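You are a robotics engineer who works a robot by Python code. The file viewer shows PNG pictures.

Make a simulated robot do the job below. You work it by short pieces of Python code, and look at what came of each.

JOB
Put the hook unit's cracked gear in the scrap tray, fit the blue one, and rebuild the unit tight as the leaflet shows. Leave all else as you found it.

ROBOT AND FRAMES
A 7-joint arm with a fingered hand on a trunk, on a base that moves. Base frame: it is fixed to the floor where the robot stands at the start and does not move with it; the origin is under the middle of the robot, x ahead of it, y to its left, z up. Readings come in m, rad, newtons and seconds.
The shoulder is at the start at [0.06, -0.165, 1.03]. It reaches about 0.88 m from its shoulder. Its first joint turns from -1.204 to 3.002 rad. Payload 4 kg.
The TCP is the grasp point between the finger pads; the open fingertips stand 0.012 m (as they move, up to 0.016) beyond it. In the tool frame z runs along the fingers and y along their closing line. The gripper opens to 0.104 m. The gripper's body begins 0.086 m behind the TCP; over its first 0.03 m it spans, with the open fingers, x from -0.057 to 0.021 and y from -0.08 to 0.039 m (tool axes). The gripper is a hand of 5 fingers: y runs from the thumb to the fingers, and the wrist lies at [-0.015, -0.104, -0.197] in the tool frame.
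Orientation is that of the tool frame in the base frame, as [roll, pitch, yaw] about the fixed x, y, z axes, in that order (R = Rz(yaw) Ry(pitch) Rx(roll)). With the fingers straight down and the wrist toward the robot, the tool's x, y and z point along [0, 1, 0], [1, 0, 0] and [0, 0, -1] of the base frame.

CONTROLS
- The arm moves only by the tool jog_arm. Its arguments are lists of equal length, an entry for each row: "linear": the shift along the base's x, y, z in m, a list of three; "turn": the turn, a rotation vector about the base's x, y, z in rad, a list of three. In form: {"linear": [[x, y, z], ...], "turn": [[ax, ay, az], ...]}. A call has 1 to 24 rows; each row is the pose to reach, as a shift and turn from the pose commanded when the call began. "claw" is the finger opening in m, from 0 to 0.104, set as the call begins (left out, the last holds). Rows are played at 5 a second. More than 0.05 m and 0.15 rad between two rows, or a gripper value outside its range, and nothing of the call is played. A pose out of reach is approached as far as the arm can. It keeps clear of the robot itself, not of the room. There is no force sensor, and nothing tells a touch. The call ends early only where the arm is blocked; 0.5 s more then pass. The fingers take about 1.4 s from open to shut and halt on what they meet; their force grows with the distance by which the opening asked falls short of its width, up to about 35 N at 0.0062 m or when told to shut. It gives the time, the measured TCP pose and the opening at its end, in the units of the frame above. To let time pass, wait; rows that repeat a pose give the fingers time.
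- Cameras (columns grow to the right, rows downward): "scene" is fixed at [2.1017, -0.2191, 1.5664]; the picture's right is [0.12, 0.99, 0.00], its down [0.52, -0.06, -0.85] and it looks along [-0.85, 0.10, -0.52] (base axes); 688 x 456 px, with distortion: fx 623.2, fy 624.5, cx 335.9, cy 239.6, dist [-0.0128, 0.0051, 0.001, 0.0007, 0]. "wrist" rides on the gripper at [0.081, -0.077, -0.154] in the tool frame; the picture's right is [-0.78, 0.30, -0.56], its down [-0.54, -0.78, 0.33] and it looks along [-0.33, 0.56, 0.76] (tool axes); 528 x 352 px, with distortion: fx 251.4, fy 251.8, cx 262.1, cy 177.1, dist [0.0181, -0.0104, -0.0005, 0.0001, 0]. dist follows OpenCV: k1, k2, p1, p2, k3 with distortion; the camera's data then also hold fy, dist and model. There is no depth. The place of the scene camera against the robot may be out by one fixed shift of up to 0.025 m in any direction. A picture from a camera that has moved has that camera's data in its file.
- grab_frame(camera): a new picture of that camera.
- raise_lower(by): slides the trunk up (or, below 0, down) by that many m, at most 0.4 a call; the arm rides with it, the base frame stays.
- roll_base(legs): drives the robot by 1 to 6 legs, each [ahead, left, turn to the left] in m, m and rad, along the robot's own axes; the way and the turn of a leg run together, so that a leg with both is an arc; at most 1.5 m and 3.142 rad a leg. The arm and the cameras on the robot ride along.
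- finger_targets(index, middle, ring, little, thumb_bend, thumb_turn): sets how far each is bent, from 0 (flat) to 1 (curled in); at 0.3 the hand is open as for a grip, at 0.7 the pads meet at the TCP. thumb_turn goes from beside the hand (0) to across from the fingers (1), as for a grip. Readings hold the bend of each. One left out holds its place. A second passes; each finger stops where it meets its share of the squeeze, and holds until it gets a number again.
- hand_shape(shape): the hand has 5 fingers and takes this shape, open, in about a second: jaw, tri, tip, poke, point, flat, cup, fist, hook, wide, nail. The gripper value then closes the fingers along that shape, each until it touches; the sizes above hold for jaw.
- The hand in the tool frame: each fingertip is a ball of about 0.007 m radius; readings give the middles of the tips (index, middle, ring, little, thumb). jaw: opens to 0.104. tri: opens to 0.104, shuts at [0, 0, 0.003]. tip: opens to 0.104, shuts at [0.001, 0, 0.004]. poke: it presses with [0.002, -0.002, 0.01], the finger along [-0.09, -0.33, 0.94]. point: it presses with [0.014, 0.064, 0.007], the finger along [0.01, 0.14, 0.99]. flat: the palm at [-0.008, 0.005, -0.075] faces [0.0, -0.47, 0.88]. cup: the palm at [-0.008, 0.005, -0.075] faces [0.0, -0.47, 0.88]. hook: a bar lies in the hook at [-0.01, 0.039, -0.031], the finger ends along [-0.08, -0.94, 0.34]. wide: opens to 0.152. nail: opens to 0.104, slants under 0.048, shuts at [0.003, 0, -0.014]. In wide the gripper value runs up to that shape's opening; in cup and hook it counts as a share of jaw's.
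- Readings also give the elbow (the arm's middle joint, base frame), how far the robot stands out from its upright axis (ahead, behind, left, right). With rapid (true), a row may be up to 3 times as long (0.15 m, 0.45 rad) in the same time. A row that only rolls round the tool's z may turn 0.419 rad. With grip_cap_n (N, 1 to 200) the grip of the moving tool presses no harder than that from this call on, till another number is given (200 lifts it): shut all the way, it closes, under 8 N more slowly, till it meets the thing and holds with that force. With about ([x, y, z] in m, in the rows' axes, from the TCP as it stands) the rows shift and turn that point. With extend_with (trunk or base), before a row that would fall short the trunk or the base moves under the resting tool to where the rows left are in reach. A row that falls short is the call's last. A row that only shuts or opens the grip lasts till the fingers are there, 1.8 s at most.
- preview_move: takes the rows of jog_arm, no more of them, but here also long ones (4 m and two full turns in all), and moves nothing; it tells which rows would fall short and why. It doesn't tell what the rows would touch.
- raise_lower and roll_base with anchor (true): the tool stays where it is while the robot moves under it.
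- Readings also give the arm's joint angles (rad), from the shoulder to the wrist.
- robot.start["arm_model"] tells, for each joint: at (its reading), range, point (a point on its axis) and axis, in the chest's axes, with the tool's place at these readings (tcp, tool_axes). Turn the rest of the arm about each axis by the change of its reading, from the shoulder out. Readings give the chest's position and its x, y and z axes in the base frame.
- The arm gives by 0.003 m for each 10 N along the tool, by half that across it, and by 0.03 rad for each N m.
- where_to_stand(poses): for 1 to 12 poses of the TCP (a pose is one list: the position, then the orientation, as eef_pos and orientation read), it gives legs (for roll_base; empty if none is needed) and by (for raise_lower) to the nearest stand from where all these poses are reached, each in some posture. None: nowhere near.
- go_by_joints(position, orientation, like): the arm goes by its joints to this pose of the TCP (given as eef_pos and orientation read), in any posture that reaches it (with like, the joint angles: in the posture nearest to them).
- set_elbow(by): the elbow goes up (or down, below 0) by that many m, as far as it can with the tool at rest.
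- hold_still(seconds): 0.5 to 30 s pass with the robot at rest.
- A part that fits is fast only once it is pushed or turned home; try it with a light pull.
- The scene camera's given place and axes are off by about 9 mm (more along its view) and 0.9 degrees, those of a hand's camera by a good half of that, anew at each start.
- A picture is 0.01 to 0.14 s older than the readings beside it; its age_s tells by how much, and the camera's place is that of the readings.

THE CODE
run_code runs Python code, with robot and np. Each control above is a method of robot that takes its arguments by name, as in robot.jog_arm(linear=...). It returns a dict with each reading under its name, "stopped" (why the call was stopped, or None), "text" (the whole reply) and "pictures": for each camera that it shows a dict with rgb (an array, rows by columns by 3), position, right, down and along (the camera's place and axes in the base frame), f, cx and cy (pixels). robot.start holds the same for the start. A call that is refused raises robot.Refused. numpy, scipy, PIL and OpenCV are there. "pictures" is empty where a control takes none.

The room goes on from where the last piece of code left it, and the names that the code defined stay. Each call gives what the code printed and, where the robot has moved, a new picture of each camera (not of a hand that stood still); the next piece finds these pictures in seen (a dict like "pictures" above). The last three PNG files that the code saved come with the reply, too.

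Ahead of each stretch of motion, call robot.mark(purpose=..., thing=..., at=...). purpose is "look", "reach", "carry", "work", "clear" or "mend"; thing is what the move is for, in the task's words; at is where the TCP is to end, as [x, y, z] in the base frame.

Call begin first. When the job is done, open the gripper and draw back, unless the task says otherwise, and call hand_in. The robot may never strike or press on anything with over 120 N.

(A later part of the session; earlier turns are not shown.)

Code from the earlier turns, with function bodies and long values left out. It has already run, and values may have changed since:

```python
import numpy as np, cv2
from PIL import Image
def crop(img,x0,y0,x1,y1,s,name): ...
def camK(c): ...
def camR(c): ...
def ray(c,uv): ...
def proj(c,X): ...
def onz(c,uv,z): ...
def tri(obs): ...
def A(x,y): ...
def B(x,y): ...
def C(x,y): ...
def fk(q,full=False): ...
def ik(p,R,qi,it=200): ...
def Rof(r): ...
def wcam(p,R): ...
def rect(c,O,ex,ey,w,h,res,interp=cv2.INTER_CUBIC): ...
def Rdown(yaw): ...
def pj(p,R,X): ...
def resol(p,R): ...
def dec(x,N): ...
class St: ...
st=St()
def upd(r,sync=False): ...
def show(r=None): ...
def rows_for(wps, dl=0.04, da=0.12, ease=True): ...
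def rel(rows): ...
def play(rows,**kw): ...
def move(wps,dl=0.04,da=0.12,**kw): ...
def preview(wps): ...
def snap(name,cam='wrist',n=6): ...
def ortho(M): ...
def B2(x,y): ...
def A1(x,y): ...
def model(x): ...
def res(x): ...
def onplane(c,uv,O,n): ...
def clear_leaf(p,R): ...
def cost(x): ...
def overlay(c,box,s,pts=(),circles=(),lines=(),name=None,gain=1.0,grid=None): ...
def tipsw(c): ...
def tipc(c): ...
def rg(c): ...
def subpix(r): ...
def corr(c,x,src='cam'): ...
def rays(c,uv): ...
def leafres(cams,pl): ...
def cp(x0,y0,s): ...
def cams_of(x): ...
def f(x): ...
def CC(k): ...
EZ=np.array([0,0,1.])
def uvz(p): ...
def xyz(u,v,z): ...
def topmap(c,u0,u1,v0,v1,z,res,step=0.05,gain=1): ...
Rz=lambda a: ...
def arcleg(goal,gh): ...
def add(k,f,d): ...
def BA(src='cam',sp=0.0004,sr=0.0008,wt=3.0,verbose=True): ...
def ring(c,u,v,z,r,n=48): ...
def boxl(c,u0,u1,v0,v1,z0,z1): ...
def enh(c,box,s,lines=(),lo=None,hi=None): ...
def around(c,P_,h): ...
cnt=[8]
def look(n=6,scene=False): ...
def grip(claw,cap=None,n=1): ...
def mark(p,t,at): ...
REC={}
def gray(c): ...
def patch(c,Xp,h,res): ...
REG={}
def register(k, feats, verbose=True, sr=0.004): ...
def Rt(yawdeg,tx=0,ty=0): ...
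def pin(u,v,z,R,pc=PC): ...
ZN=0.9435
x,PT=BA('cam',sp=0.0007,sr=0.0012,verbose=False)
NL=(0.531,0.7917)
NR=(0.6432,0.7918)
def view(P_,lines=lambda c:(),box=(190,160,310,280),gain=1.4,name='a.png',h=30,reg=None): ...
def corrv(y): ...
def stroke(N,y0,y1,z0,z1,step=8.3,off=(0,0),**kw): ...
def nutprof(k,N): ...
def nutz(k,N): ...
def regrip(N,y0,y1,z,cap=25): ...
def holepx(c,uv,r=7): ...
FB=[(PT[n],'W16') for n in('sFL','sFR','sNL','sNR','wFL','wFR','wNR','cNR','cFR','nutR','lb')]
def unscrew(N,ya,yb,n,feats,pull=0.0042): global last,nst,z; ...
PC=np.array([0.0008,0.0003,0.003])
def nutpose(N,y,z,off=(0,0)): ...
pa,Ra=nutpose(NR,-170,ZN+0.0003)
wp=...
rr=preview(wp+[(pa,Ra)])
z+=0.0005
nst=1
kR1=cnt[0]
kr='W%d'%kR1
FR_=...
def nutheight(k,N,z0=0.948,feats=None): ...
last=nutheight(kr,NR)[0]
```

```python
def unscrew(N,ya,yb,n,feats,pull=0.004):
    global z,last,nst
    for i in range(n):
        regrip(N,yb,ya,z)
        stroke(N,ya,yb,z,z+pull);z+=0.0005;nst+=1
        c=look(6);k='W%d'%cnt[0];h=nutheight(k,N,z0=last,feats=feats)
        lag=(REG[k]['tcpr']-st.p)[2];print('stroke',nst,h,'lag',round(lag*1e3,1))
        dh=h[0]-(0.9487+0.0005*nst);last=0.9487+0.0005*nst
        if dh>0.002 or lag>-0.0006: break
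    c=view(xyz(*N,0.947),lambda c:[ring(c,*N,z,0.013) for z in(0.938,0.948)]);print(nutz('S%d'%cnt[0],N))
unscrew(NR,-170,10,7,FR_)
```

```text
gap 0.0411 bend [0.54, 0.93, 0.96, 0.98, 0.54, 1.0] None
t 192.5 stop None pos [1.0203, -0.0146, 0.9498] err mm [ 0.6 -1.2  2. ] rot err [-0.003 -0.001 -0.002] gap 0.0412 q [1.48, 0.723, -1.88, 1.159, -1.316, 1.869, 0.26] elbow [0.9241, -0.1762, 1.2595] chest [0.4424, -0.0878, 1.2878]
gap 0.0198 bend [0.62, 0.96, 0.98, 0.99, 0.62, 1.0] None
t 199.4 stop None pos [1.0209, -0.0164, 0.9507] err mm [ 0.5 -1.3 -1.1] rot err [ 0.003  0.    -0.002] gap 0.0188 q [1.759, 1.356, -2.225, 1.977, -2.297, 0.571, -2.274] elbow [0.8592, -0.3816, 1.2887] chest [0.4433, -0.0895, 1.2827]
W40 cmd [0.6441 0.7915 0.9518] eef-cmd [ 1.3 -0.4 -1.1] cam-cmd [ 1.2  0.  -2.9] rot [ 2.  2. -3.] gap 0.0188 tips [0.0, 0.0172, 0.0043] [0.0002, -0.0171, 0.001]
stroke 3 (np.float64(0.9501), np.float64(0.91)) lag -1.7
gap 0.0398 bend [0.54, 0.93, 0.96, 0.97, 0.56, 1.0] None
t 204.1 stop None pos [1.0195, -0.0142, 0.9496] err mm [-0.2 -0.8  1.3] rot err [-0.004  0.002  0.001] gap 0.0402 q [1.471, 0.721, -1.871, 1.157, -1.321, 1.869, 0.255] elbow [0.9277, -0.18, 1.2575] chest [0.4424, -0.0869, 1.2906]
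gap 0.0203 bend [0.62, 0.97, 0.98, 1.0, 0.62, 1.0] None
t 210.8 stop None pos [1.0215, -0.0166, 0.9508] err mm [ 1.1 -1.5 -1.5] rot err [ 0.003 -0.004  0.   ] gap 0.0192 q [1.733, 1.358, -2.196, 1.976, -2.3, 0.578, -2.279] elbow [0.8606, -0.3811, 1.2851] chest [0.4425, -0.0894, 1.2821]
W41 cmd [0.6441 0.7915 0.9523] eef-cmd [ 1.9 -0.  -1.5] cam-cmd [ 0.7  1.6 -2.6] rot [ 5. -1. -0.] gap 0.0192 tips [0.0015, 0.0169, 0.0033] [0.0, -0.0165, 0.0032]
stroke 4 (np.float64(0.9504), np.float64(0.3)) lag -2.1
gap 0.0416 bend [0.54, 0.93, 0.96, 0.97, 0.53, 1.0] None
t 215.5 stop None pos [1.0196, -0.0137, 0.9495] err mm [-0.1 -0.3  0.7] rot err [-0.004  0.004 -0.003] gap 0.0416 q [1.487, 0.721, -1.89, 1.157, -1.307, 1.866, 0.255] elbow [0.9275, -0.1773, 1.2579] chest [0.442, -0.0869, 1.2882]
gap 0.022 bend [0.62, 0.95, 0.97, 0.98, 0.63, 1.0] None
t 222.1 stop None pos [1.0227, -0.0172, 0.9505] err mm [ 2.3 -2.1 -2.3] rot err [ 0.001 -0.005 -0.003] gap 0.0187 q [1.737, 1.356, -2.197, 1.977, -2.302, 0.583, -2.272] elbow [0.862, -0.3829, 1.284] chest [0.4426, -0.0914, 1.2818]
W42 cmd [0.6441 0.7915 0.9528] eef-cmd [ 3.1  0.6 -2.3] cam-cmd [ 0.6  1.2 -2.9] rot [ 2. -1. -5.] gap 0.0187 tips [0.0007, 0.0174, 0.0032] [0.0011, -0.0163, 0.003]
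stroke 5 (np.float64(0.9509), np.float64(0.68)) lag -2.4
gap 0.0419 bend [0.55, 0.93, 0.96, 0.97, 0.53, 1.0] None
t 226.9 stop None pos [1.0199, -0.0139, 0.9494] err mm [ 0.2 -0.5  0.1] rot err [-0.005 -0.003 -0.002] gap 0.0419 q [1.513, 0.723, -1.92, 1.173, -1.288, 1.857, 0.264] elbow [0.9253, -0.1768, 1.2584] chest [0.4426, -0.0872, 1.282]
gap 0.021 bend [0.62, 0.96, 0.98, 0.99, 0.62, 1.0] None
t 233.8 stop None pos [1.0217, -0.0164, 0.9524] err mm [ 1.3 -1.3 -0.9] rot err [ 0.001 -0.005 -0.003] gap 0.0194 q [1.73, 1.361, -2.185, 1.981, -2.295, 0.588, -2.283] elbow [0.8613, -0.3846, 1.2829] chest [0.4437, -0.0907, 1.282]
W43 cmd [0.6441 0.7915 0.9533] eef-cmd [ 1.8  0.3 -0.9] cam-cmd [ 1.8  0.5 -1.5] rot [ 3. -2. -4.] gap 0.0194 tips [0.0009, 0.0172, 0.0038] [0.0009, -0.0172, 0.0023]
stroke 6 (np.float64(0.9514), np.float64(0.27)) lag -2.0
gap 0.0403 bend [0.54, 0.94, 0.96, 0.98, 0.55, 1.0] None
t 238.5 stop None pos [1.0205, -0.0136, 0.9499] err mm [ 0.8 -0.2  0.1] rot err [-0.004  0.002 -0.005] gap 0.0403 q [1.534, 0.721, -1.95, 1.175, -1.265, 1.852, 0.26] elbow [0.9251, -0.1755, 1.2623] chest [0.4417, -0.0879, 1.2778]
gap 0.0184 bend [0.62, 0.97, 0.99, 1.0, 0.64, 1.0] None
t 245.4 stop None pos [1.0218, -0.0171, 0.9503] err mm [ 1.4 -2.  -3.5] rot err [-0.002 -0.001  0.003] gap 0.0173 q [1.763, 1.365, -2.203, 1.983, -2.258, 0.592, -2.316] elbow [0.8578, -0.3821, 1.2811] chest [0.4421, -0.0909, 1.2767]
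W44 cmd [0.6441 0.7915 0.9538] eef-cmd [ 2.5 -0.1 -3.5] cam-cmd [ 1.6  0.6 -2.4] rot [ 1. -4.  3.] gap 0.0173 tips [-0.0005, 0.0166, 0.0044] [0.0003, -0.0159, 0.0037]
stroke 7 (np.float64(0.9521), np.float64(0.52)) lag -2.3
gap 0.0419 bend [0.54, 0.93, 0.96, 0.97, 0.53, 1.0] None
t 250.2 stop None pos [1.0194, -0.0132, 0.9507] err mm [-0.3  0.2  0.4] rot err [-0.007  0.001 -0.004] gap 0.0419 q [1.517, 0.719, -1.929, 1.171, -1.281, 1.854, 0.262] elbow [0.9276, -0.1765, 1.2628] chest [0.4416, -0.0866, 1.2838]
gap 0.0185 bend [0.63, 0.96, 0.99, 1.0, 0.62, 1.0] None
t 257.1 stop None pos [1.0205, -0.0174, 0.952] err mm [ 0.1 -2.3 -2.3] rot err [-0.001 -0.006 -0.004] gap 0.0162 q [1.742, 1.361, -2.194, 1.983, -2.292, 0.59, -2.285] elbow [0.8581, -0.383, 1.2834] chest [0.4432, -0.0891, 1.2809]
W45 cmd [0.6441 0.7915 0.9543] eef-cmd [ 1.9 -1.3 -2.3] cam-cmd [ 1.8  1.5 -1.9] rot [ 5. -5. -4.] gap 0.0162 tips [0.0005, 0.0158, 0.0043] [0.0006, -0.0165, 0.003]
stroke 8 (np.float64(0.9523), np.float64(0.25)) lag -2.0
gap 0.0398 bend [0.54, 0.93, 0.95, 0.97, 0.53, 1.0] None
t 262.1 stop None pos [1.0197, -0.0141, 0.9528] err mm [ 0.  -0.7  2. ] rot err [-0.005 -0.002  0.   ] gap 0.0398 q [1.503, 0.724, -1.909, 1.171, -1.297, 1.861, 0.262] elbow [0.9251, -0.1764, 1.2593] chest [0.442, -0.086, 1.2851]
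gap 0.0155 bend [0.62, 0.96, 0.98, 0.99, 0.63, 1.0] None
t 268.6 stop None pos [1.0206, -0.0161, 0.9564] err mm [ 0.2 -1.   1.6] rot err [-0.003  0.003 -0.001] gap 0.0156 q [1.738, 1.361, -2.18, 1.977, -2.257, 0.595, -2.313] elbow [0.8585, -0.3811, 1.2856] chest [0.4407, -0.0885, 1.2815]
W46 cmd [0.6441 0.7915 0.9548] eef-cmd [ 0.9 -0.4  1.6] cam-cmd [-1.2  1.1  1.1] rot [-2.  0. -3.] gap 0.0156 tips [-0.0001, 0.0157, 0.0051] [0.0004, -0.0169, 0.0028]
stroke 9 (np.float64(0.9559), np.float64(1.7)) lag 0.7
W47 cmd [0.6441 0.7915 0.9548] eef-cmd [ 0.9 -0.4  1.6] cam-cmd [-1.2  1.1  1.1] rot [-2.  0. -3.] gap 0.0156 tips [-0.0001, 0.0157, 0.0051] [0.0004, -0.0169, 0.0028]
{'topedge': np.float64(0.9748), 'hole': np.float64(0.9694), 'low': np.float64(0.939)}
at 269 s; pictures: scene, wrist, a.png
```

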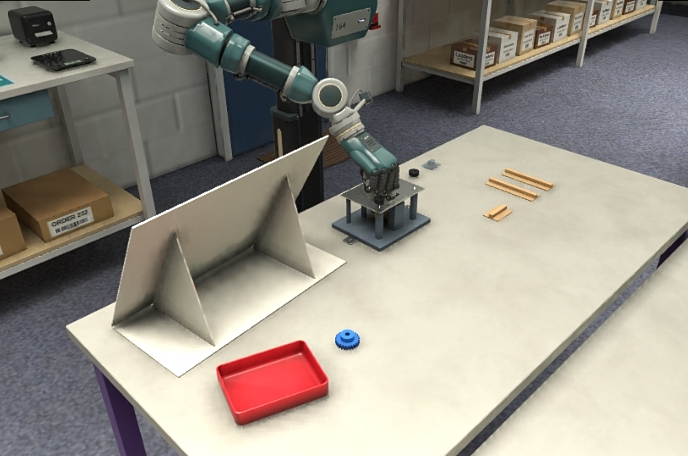

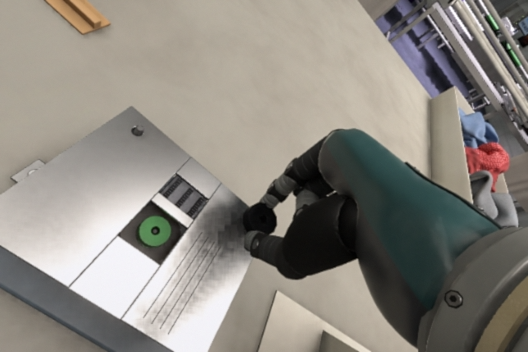

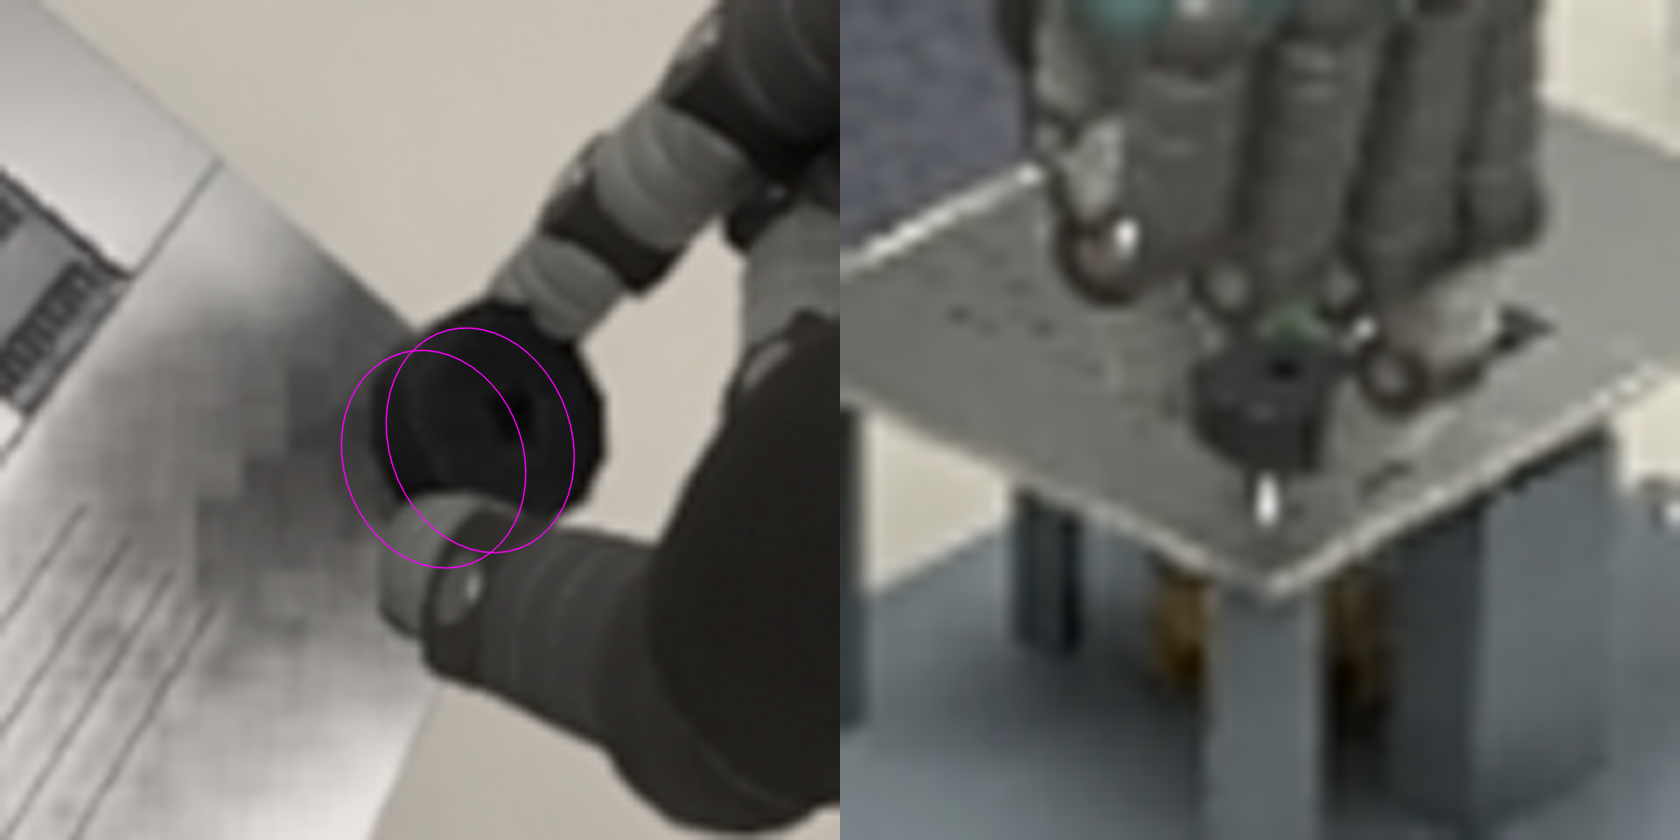

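```python
REC['nutR']=dict(p=st.p.copy(),R=st.R.copy(),pic=46)
R_=Rt(-10,-2);spot=xyz(0.415,0.645,0.8620)
mark('carry','right thumb nut',spot)
wp=[(st.p+0.022*EZ,st.R),(xyz(0.55,0.725,0.985),Rt(0,-2)),(xyz(0.45,0.665,0.975),Rt(-8,-2)),(xyz(0.42,0.648,0.915),R_),(spot+0.012*EZ,R_)]
rr=preview(wp+[(spot,R_)])
if 'every row' in rr['text']:
    move(wp);move([(spot,R_)],dl=0.005)
    c=look();REC['nutR'].update(spot=st.p.copy(),Rs=st.R.copy(),pic_spot=cnt[0])
    a=overlay(c,(190,160,310,280),7,gain=1.4)
    mark('clear','right thumb nut',st.p+0.04*EZ)
    grip(0.042)
    c=look(scene=True);REC['nutR']['pic_rel']=cnt[0]
    Image.fromarray(np.hstack([a,overlay(c,(190,160,310,280),7,gain=1.4)])).save('a.png')
    ims=[topmap(CC(k),0.13,0.43,0.77,0.96,zz,0.0004,0.02) for k,zz in(('W18',0.86),('W34',0.86),('S8',0.86),('W1',0.86))]
    Image.fromarray(np.vstack([np.hstack(ims[:2]),np.hstack(ims[2:])])).save('b.png')
```

```text
would fall short: row 3 (row 3: joint 4 at its end (1 is at the shoulder); short by 0.017 m and 0.017 rad; another posture of the arm reaches the last pose; with extend_with the robot looks for a place from which the rows are in reach)
fingertips at the last pose, as now bent (base frame): [[0.778, 0.081, 0.859], [0.764, 0.064, 0.922], [0.769, 0.048, 0.928], [0.774, 0.037, 0.933], [0.749, 0.065, 0.859]]
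at 269 s; pictures: scene, wrist
```

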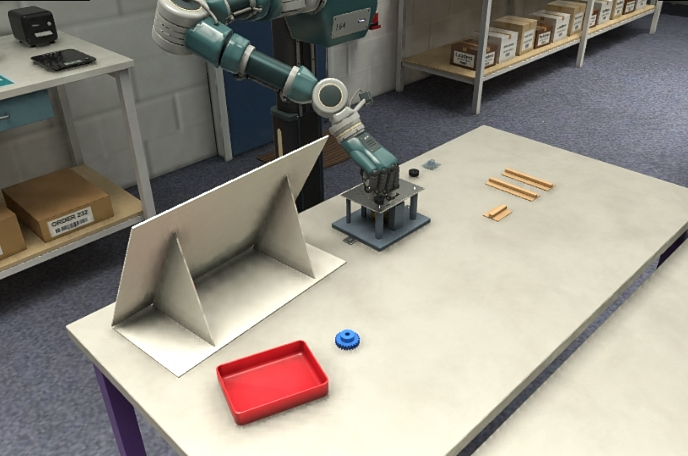

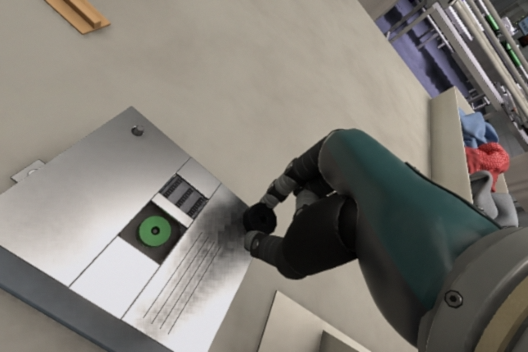

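```python
R_=Rt(0,-2);spot=xyz(0.275,0.73,0.8620)
mark('carry','right thumb nut',spot)
wp=[(st.p+0.022*EZ,st.R),(xyz(0.55,0.775,0.985),Rt(6,-2)),(xyz(0.42,0.755,0.972),Rt(2,-2)),(xyz(0.30,0.734,0.915),R_),(spot+0.012*EZ,R_)]
rr=preview(wp+[(spot,R_)])
if 'every row' in rr['text']:
    move(wp);move([(spot,R_)],dl=0.005)
    c=look();REC['nutR'].update(spot=st.p.copy(),Rs=st.R.copy(),pic_spot=cnt[0])
    a=overlay(c,(190,160,310,280),7,gain=1.4)
    mark('clear','right thumb nut',st.p+0.04*EZ)
    grip(0.042)
    c=look(scene=True);REC['nutR']['pic_rel']=cnt[0]
    Image.fromarray(np.hstack([a,overlay(c,(190,160,310,280),7,gain=1.4)])).save('a.png')
    ims=[topmap(CC(k),0.13,0.43,0.77,0.96,zz,0.0004,0.02) for k,zz in(('W18',0.86),('W%d'%cnt[0],0.86),('S8',0.86),('W1',0.86))]
    Image.fromarray(np.vstack([np.hstack(ims[:2]),np.hstack(ims[2:])])).save('b.png')
```

```text
every row is in reach
fingertips at the last pose, as now bent (base frame): [[0.756, 0.246, 0.859], [0.745, 0.227, 0.922], [0.753, 0.212, 0.928], [0.76, 0.202, 0.933], [0.73, 0.225, 0.859]]
t 271.6 stop None pos [0.7442, 0.2363, 0.8743] err mm [ 0.8 -0.1  0.3] rot err [0.002 0.002 0.002] gap 0.0153 q [1.283, 0.297, -1.991, 1.944, -2.709, 1.436, -1.185] elbow [0.8861, -0.0469, 1.185] chest [0.4389, -0.0859, 1.2862]
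t 272.9 stop None pos [0.7437, 0.2366, 0.8629] err mm [0.3 0.2 0.9] rot err [0.002 0.002 0.002] gap 0.0153 q [1.264, 0.291, -2.005, 1.92, -2.73, 1.421, -1.18] elbow [0.8829, -0.0462, 1.1789] chest [0.439, -0.0858, 1.2862]
W48 cmd [0.275 0.73  0.862] eef-cmd [0.1 0.3 0.9] cam-cmd [0.1 1.4 1.4] rot [0. 5. 1.] gap 0.0153 tips [0.0012, 0.0152, 0.0041] [0.0011, -0.018, 0.0028]
gap 0.0438 bend [0.53, 0.93, 0.97, 0.97, 0.53, 1.0] None
W49 cmd [0.275 0.73  0.862] eef-cmd [0.4 0.5 0.7] cam-cmd [-0.4  1.9  0.5] rot [0. 3. 2.] gap 0.0438 tips [-0.0001, 0.0278, 0.0035] [0.0006, -0.0291, 0.003]
at 274 s; pictures: scene, wrist, a.png, b.png
```

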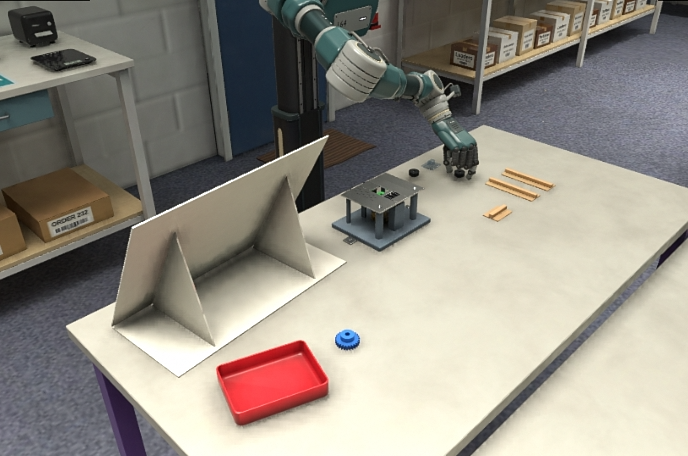

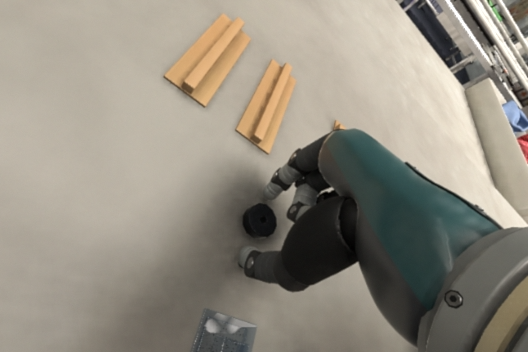

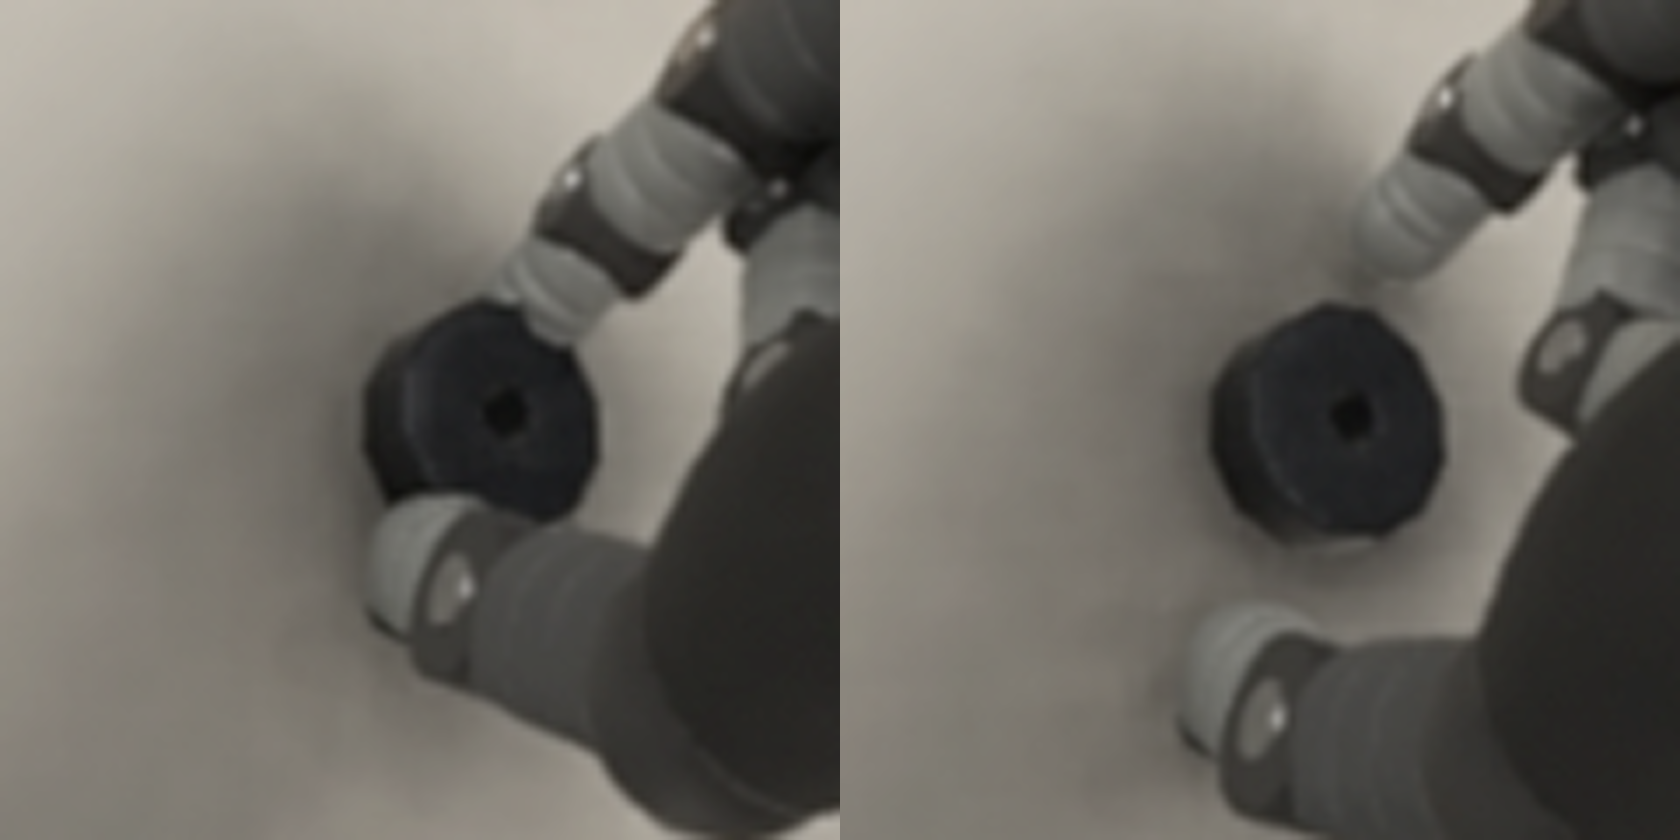

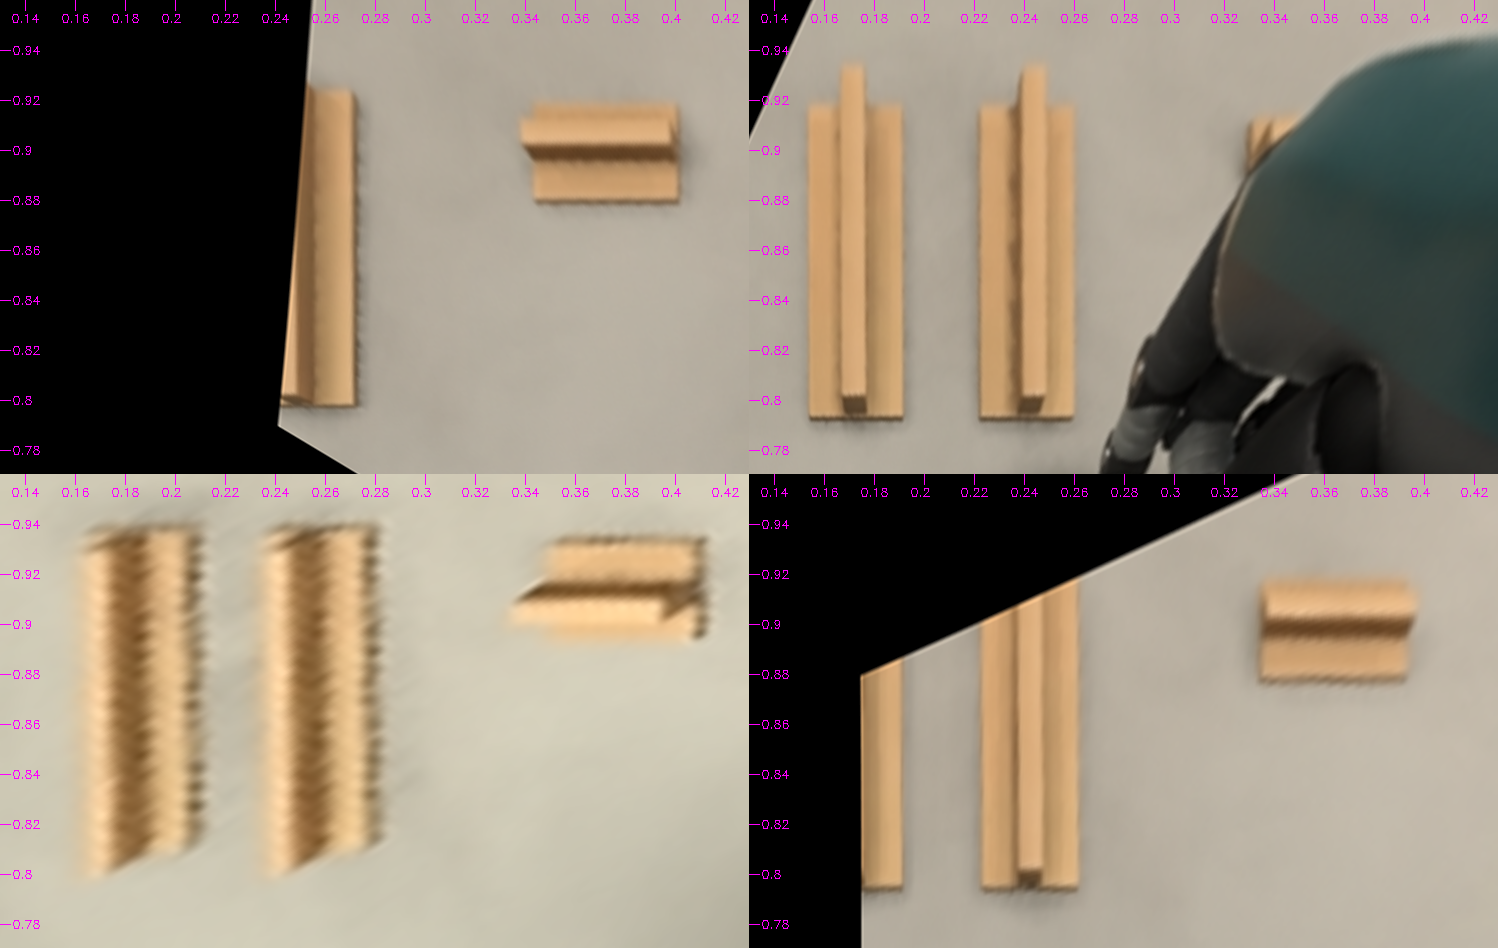

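```python
move([(st.p+xyz(0.01,0,0.05),st.R)],dl=0.025)
pp=xyz(0.582,0.750,0.9325);Rp=Rt(0)
mark('reach','cover plate',pp)
r=upd(robot.hand_shape(shape='wide'));print(r['finger_gap'],r['fingertips'])
wp=[(xyz(0.36,0.738,0.965),Rp),(xyz(0.50,0.748,0.985),Rp),(pp+0.035*EZ,Rp)]
rr=preview(wp+[(pp,Rp)])
if 'every row' in rr['text']:
    move(wp,claw=0.128)
    print(st.r['fingertips'])
    c=look(scene=True);c=register('W%d'%cnt[0],FR_)
    overlay(c,(60,80,400,352),4,circles=tipc(c),name='a.png',gain=1.2)
    s=CC('S%d'%cnt[0]);overlay(s,(320,120,440,250),8,circles=tipc(s),name='b.png',gain=1.3)
```

```text
t 275.7 stop None pos [0.749, 0.2283, 0.9138] err mm [-0.6 -0.3  1.8] rot err [ 0.003 -0.002  0.004] gap 0.0431 q [1.354, 0.342, -1.951, 2.042, -2.641, 1.482, -1.206] elbow [0.8965, -0.0549, 1.2105] chest [0.439, -0.0859, 1.2862]
0.1497 [[0.0048, 0.0822, -0.0144], [-0.011, 0.0823, -0.0126], [-0.0293, 0.0804, -0.0141], [-0.0468, 0.0716, -0.0299], [0.0001, -0.0834, -0.0141]]
every row is in reach
fingertips at the last pose, as now bent (base frame): [[1.011, 0.062, 0.947], [1.021, 0.049, 0.945], [1.03, 0.034, 0.947], [1.034, 0.015, 0.963], [0.884, -0.044, 0.947]]
t 278.9 stop None pos [0.9485, 0.0076, 0.9707] err mm [-0.8 -0.3  3.2] rot err [ 0.    -0.002  0.001] gap 0.1278 q [1.583, 1.314, -2.012, 2.222, -2.499, 0.937, -1.868] elbow [0.8703, -0.3668, 1.2791] chest [0.4405, -0.0886, 1.2858]
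[[0.0062, 0.0699, -0.0043], [-0.0104, 0.0708, -0.0028], [-0.0272, 0.0709, -0.0066], [-0.0429, 0.0688, -0.0283], [-0.0003, -0.0709, -0.0045]]
W50 cmd [0.582  0.75   0.9675] eef-cmd [-0.3 -0.8  3.2] cam-cmd [0.2 0.7 1.9] rot [ 0. -0.  2.] gap 0.1278 tips [0.0062, 0.0699, -0.0043] [-0.0003, -0.0709, -0.0045]
W50 n 10 rms 0.56 tcp [0.5814 0.7509 0.9691] -cmd [-0.6  0.9  1.6]
at 279 s; pictures: scene, wrist, a.png, b.png
```

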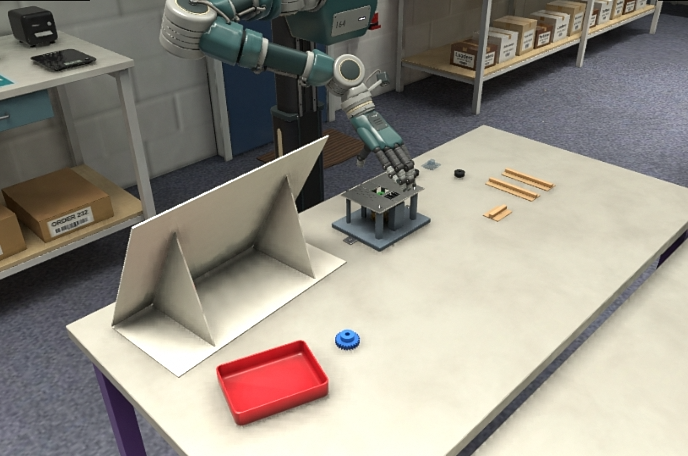

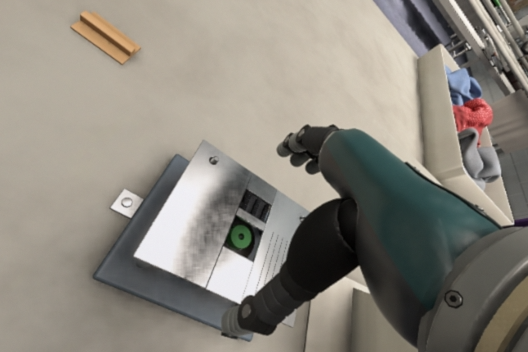

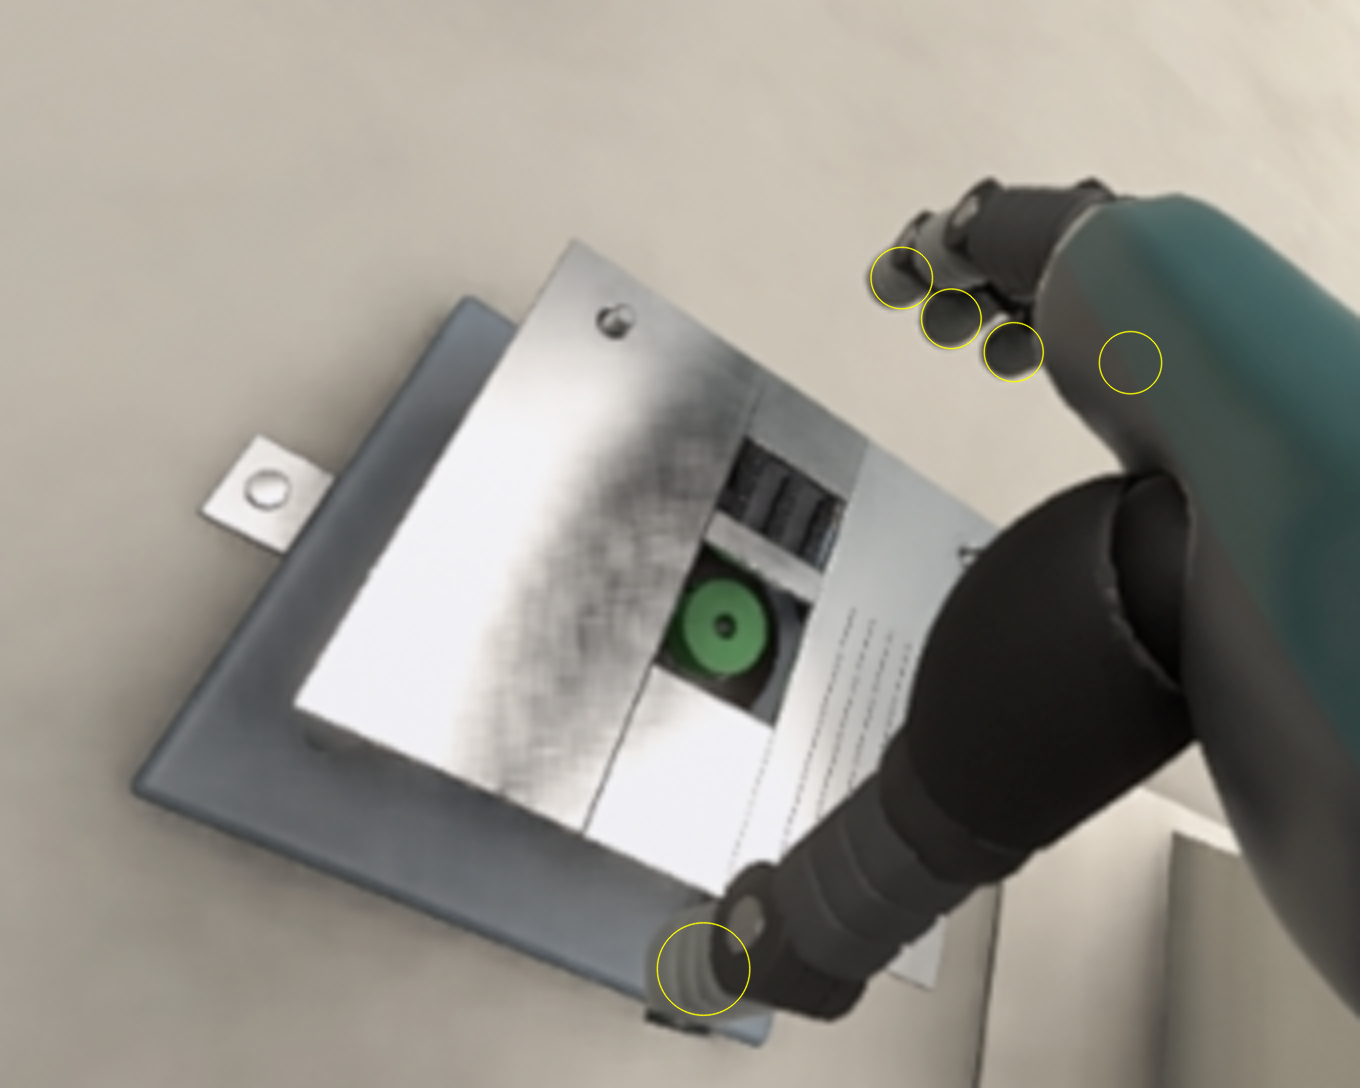

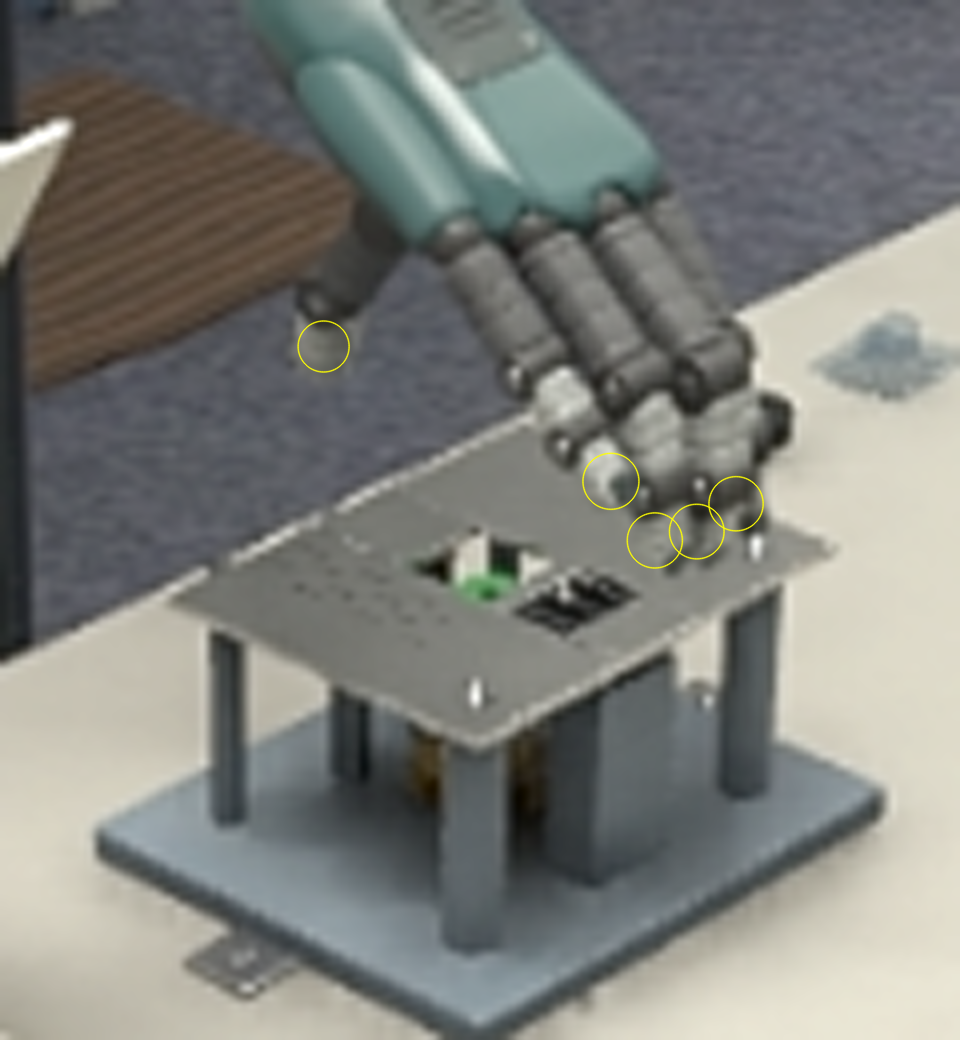

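```python
pp=xyz(0.582,0.7495,0.9298)
move([(pp,Rp)],dl=0.013)
c=look();c=register('W%d'%cnt[0],FR_);print(st.r['fingertips'])
grip(0.0,20)
print(st.r['fingertips'])
c=look(scene=True);c=register('W%d'%cnt[0],FR_)
REC['plate']=dict(p=st.p.copy(),R=st.R.copy(),pic=cnt[0])
overlay(c,(60,80,400,352),4,circles=tipc(c),name='a.png',gain=1.2)
s=CC('S%d'%cnt[0]);overlay(s,(320,120,440,250),8,name='b.png',gain=1.3)
```

```text
t 280.0 stop None pos [0.947, 0.0063, 0.9311] err mm [-1.9 -1.2  1.3] rot err [-0.003 -0.001 -0.002] gap 0.1278 q [1.534, 1.267, -2.086, 2.173, -2.628, 0.881, -1.759] elbow [0.8748, -0.3576, 1.2721] chest [0.4408, -0.0881, 1.2848]
W51 cmd [0.582  0.7495 0.9298] eef-cmd [-0.2 -2.3  1.3] cam-cmd [ 0.8 -1.5 -0.2] rot [ 1. -2.  0.] gap 0.1278 tips [0.0062, 0.0699, -0.0043] [-0.0003, -0.0709, -0.0045]
W51 n 6 rms 1.34 tcp [0.5809 0.7494 0.9311] -cmd [-1.1 -0.1  1.3]
[[0.0062, 0.0699, -0.0043], [-0.0104, 0.0708, -0.0028], [-0.0272, 0.0709, -0.0066], [-0.0429, 0.0688, -0.0283], [-0.0003, -0.0709, -0.0045]]
gap 0.1074 bend [0.28, 0.29, 0.29, 0.34, 0.36, 0.97] None
[[0.0062, 0.0621, 0.0012], [-0.0112, 0.0595, 0.0039], [-0.028, 0.0608, -0.0014], [-0.0437, 0.0539, -0.0175], [-0.0006, -0.0605, 0.0007]]
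W52 cmd [0.582  0.7495 0.9298] eef-cmd [ 1.2 -0.5  3. ] cam-cmd [0.6 0.3 1.5] rot [-1. -2.  2.] gap 0.1074 tips [0.0062, 0.0621, 0.0012] [-0.0006, -0.0605, 0.0007]
W52 n 8 rms 1.48 tcp [0.5807 0.7497 0.934 ] -cmd [-1.3  0.2  4.2]
at 282 s; pictures: scene, wrist, a.png, b.png
```

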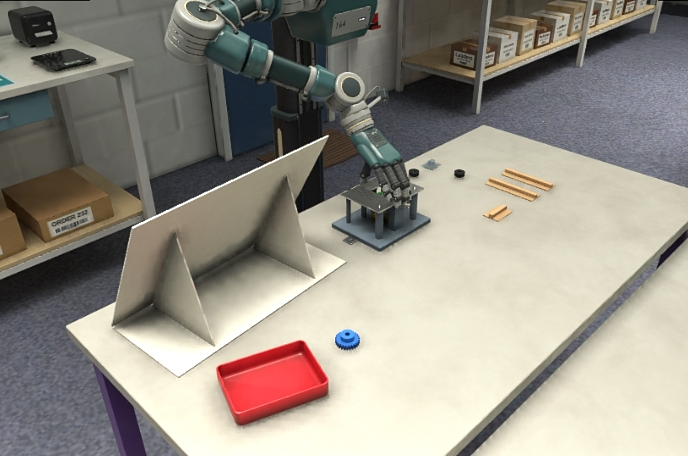

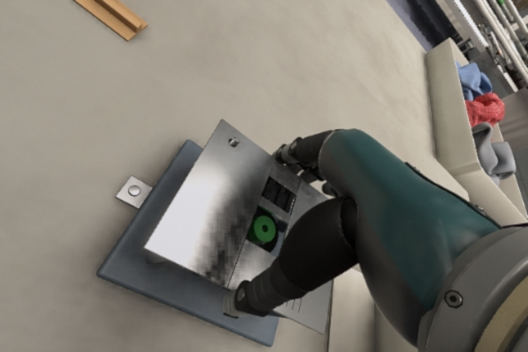

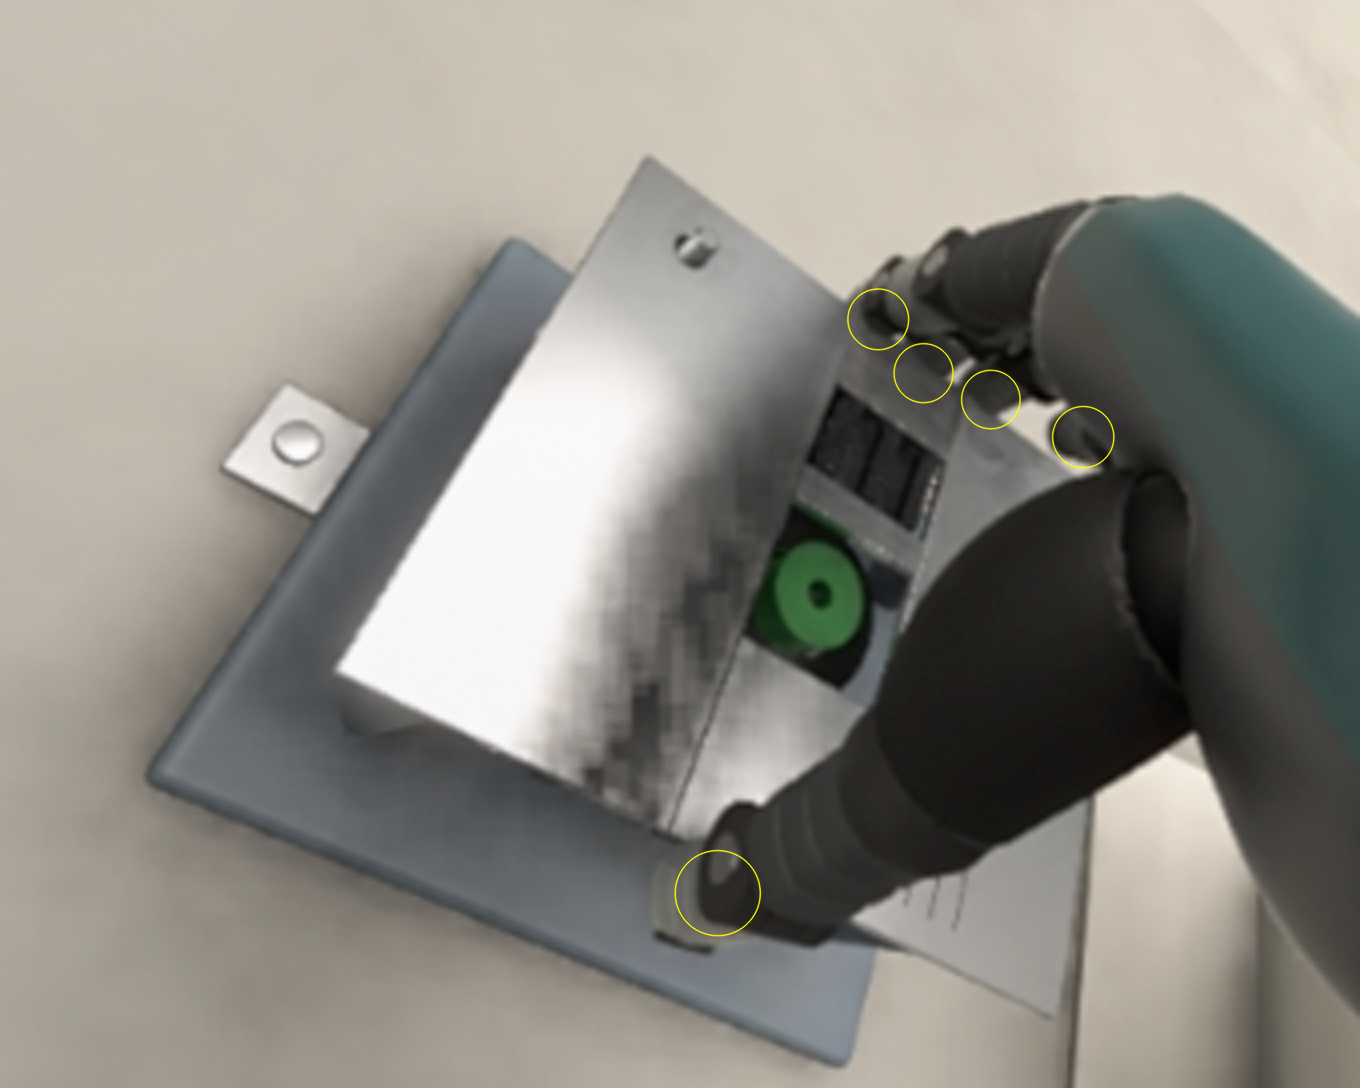

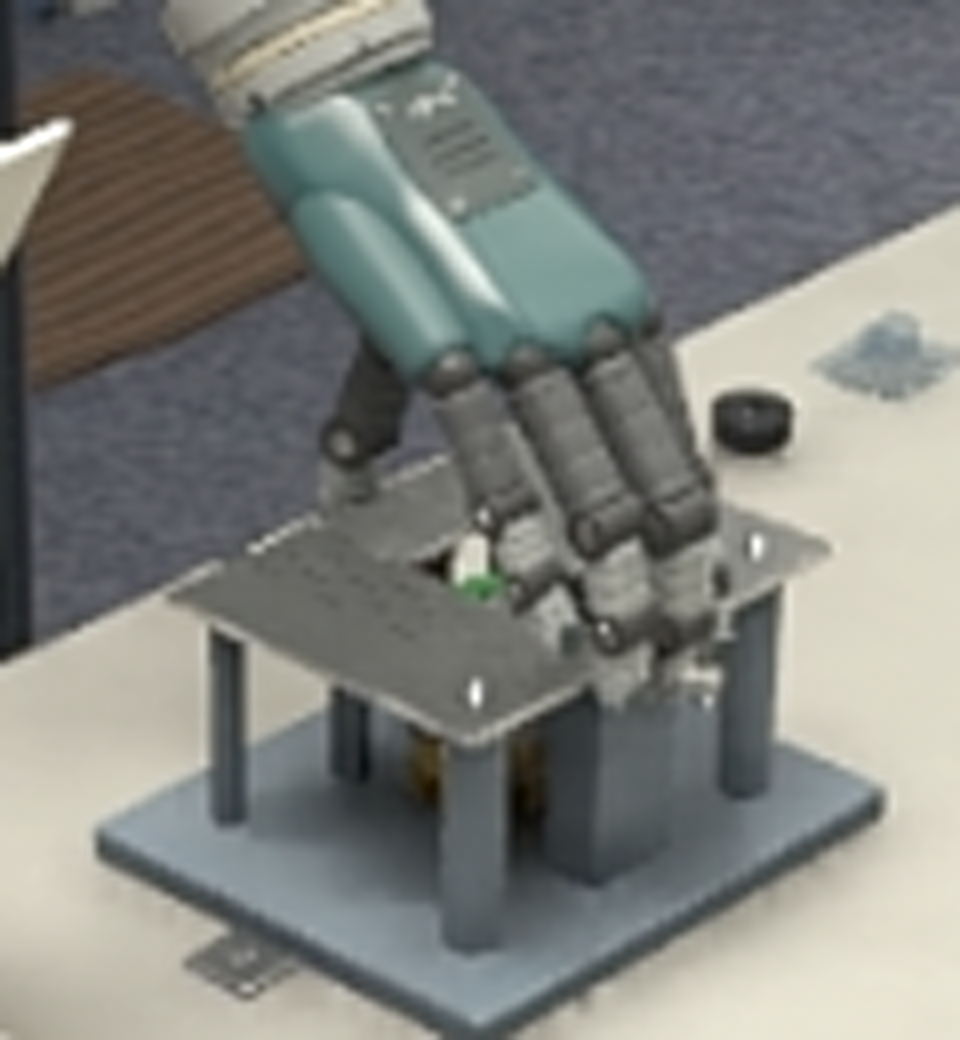

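```python
mark('carry','cover plate',xyz(0.20,0.875,0.862))
move([(pp+0.016*EZ,Rp)],dl=0.003)
print(st.r['fingertips'])
c=look(scene=True)
overlay(c,(60,80,400,352),4,name='a.png',gain=1.2)
s=CC('S%d'%cnt[0]);overlay(s,(320,120,440,250),8,name='b.png',gain=1.3)
```

```text
t 283.6 stop None pos [0.9502, 0.0083, 0.9467] err mm [1.3 0.8 0.9] rot err [-0.003 -0.001 -0.   ] gap 0.0405 q [1.571, 1.288, -2.068, 2.194, -2.567, 0.902, -1.808] elbow [0.8765, -0.3601, 1.2721] chest [0.4411, -0.0879, 1.2846]
[[0.0051, 0.0313, 0.0043], [-0.0112, 0.0313, 0.0023], [-0.0264, 0.0547, 0.0002], [-0.0425, 0.0381, -0.0111], [0.001, -0.0141, 0.0008]]
W53 cmd [0.582  0.7495 0.9458] eef-cmd [0.2 1.5 0.9] cam-cmd [ 1.4 -1.6  0.4] rot [ 1. -3. -0.] gap 0.0405 tips [0.0051, 0.0313, 0.0043] [0.001, -0.0141, 0.0008]
at 285 s; pictures: scene, wrist, a.png, b.png
```

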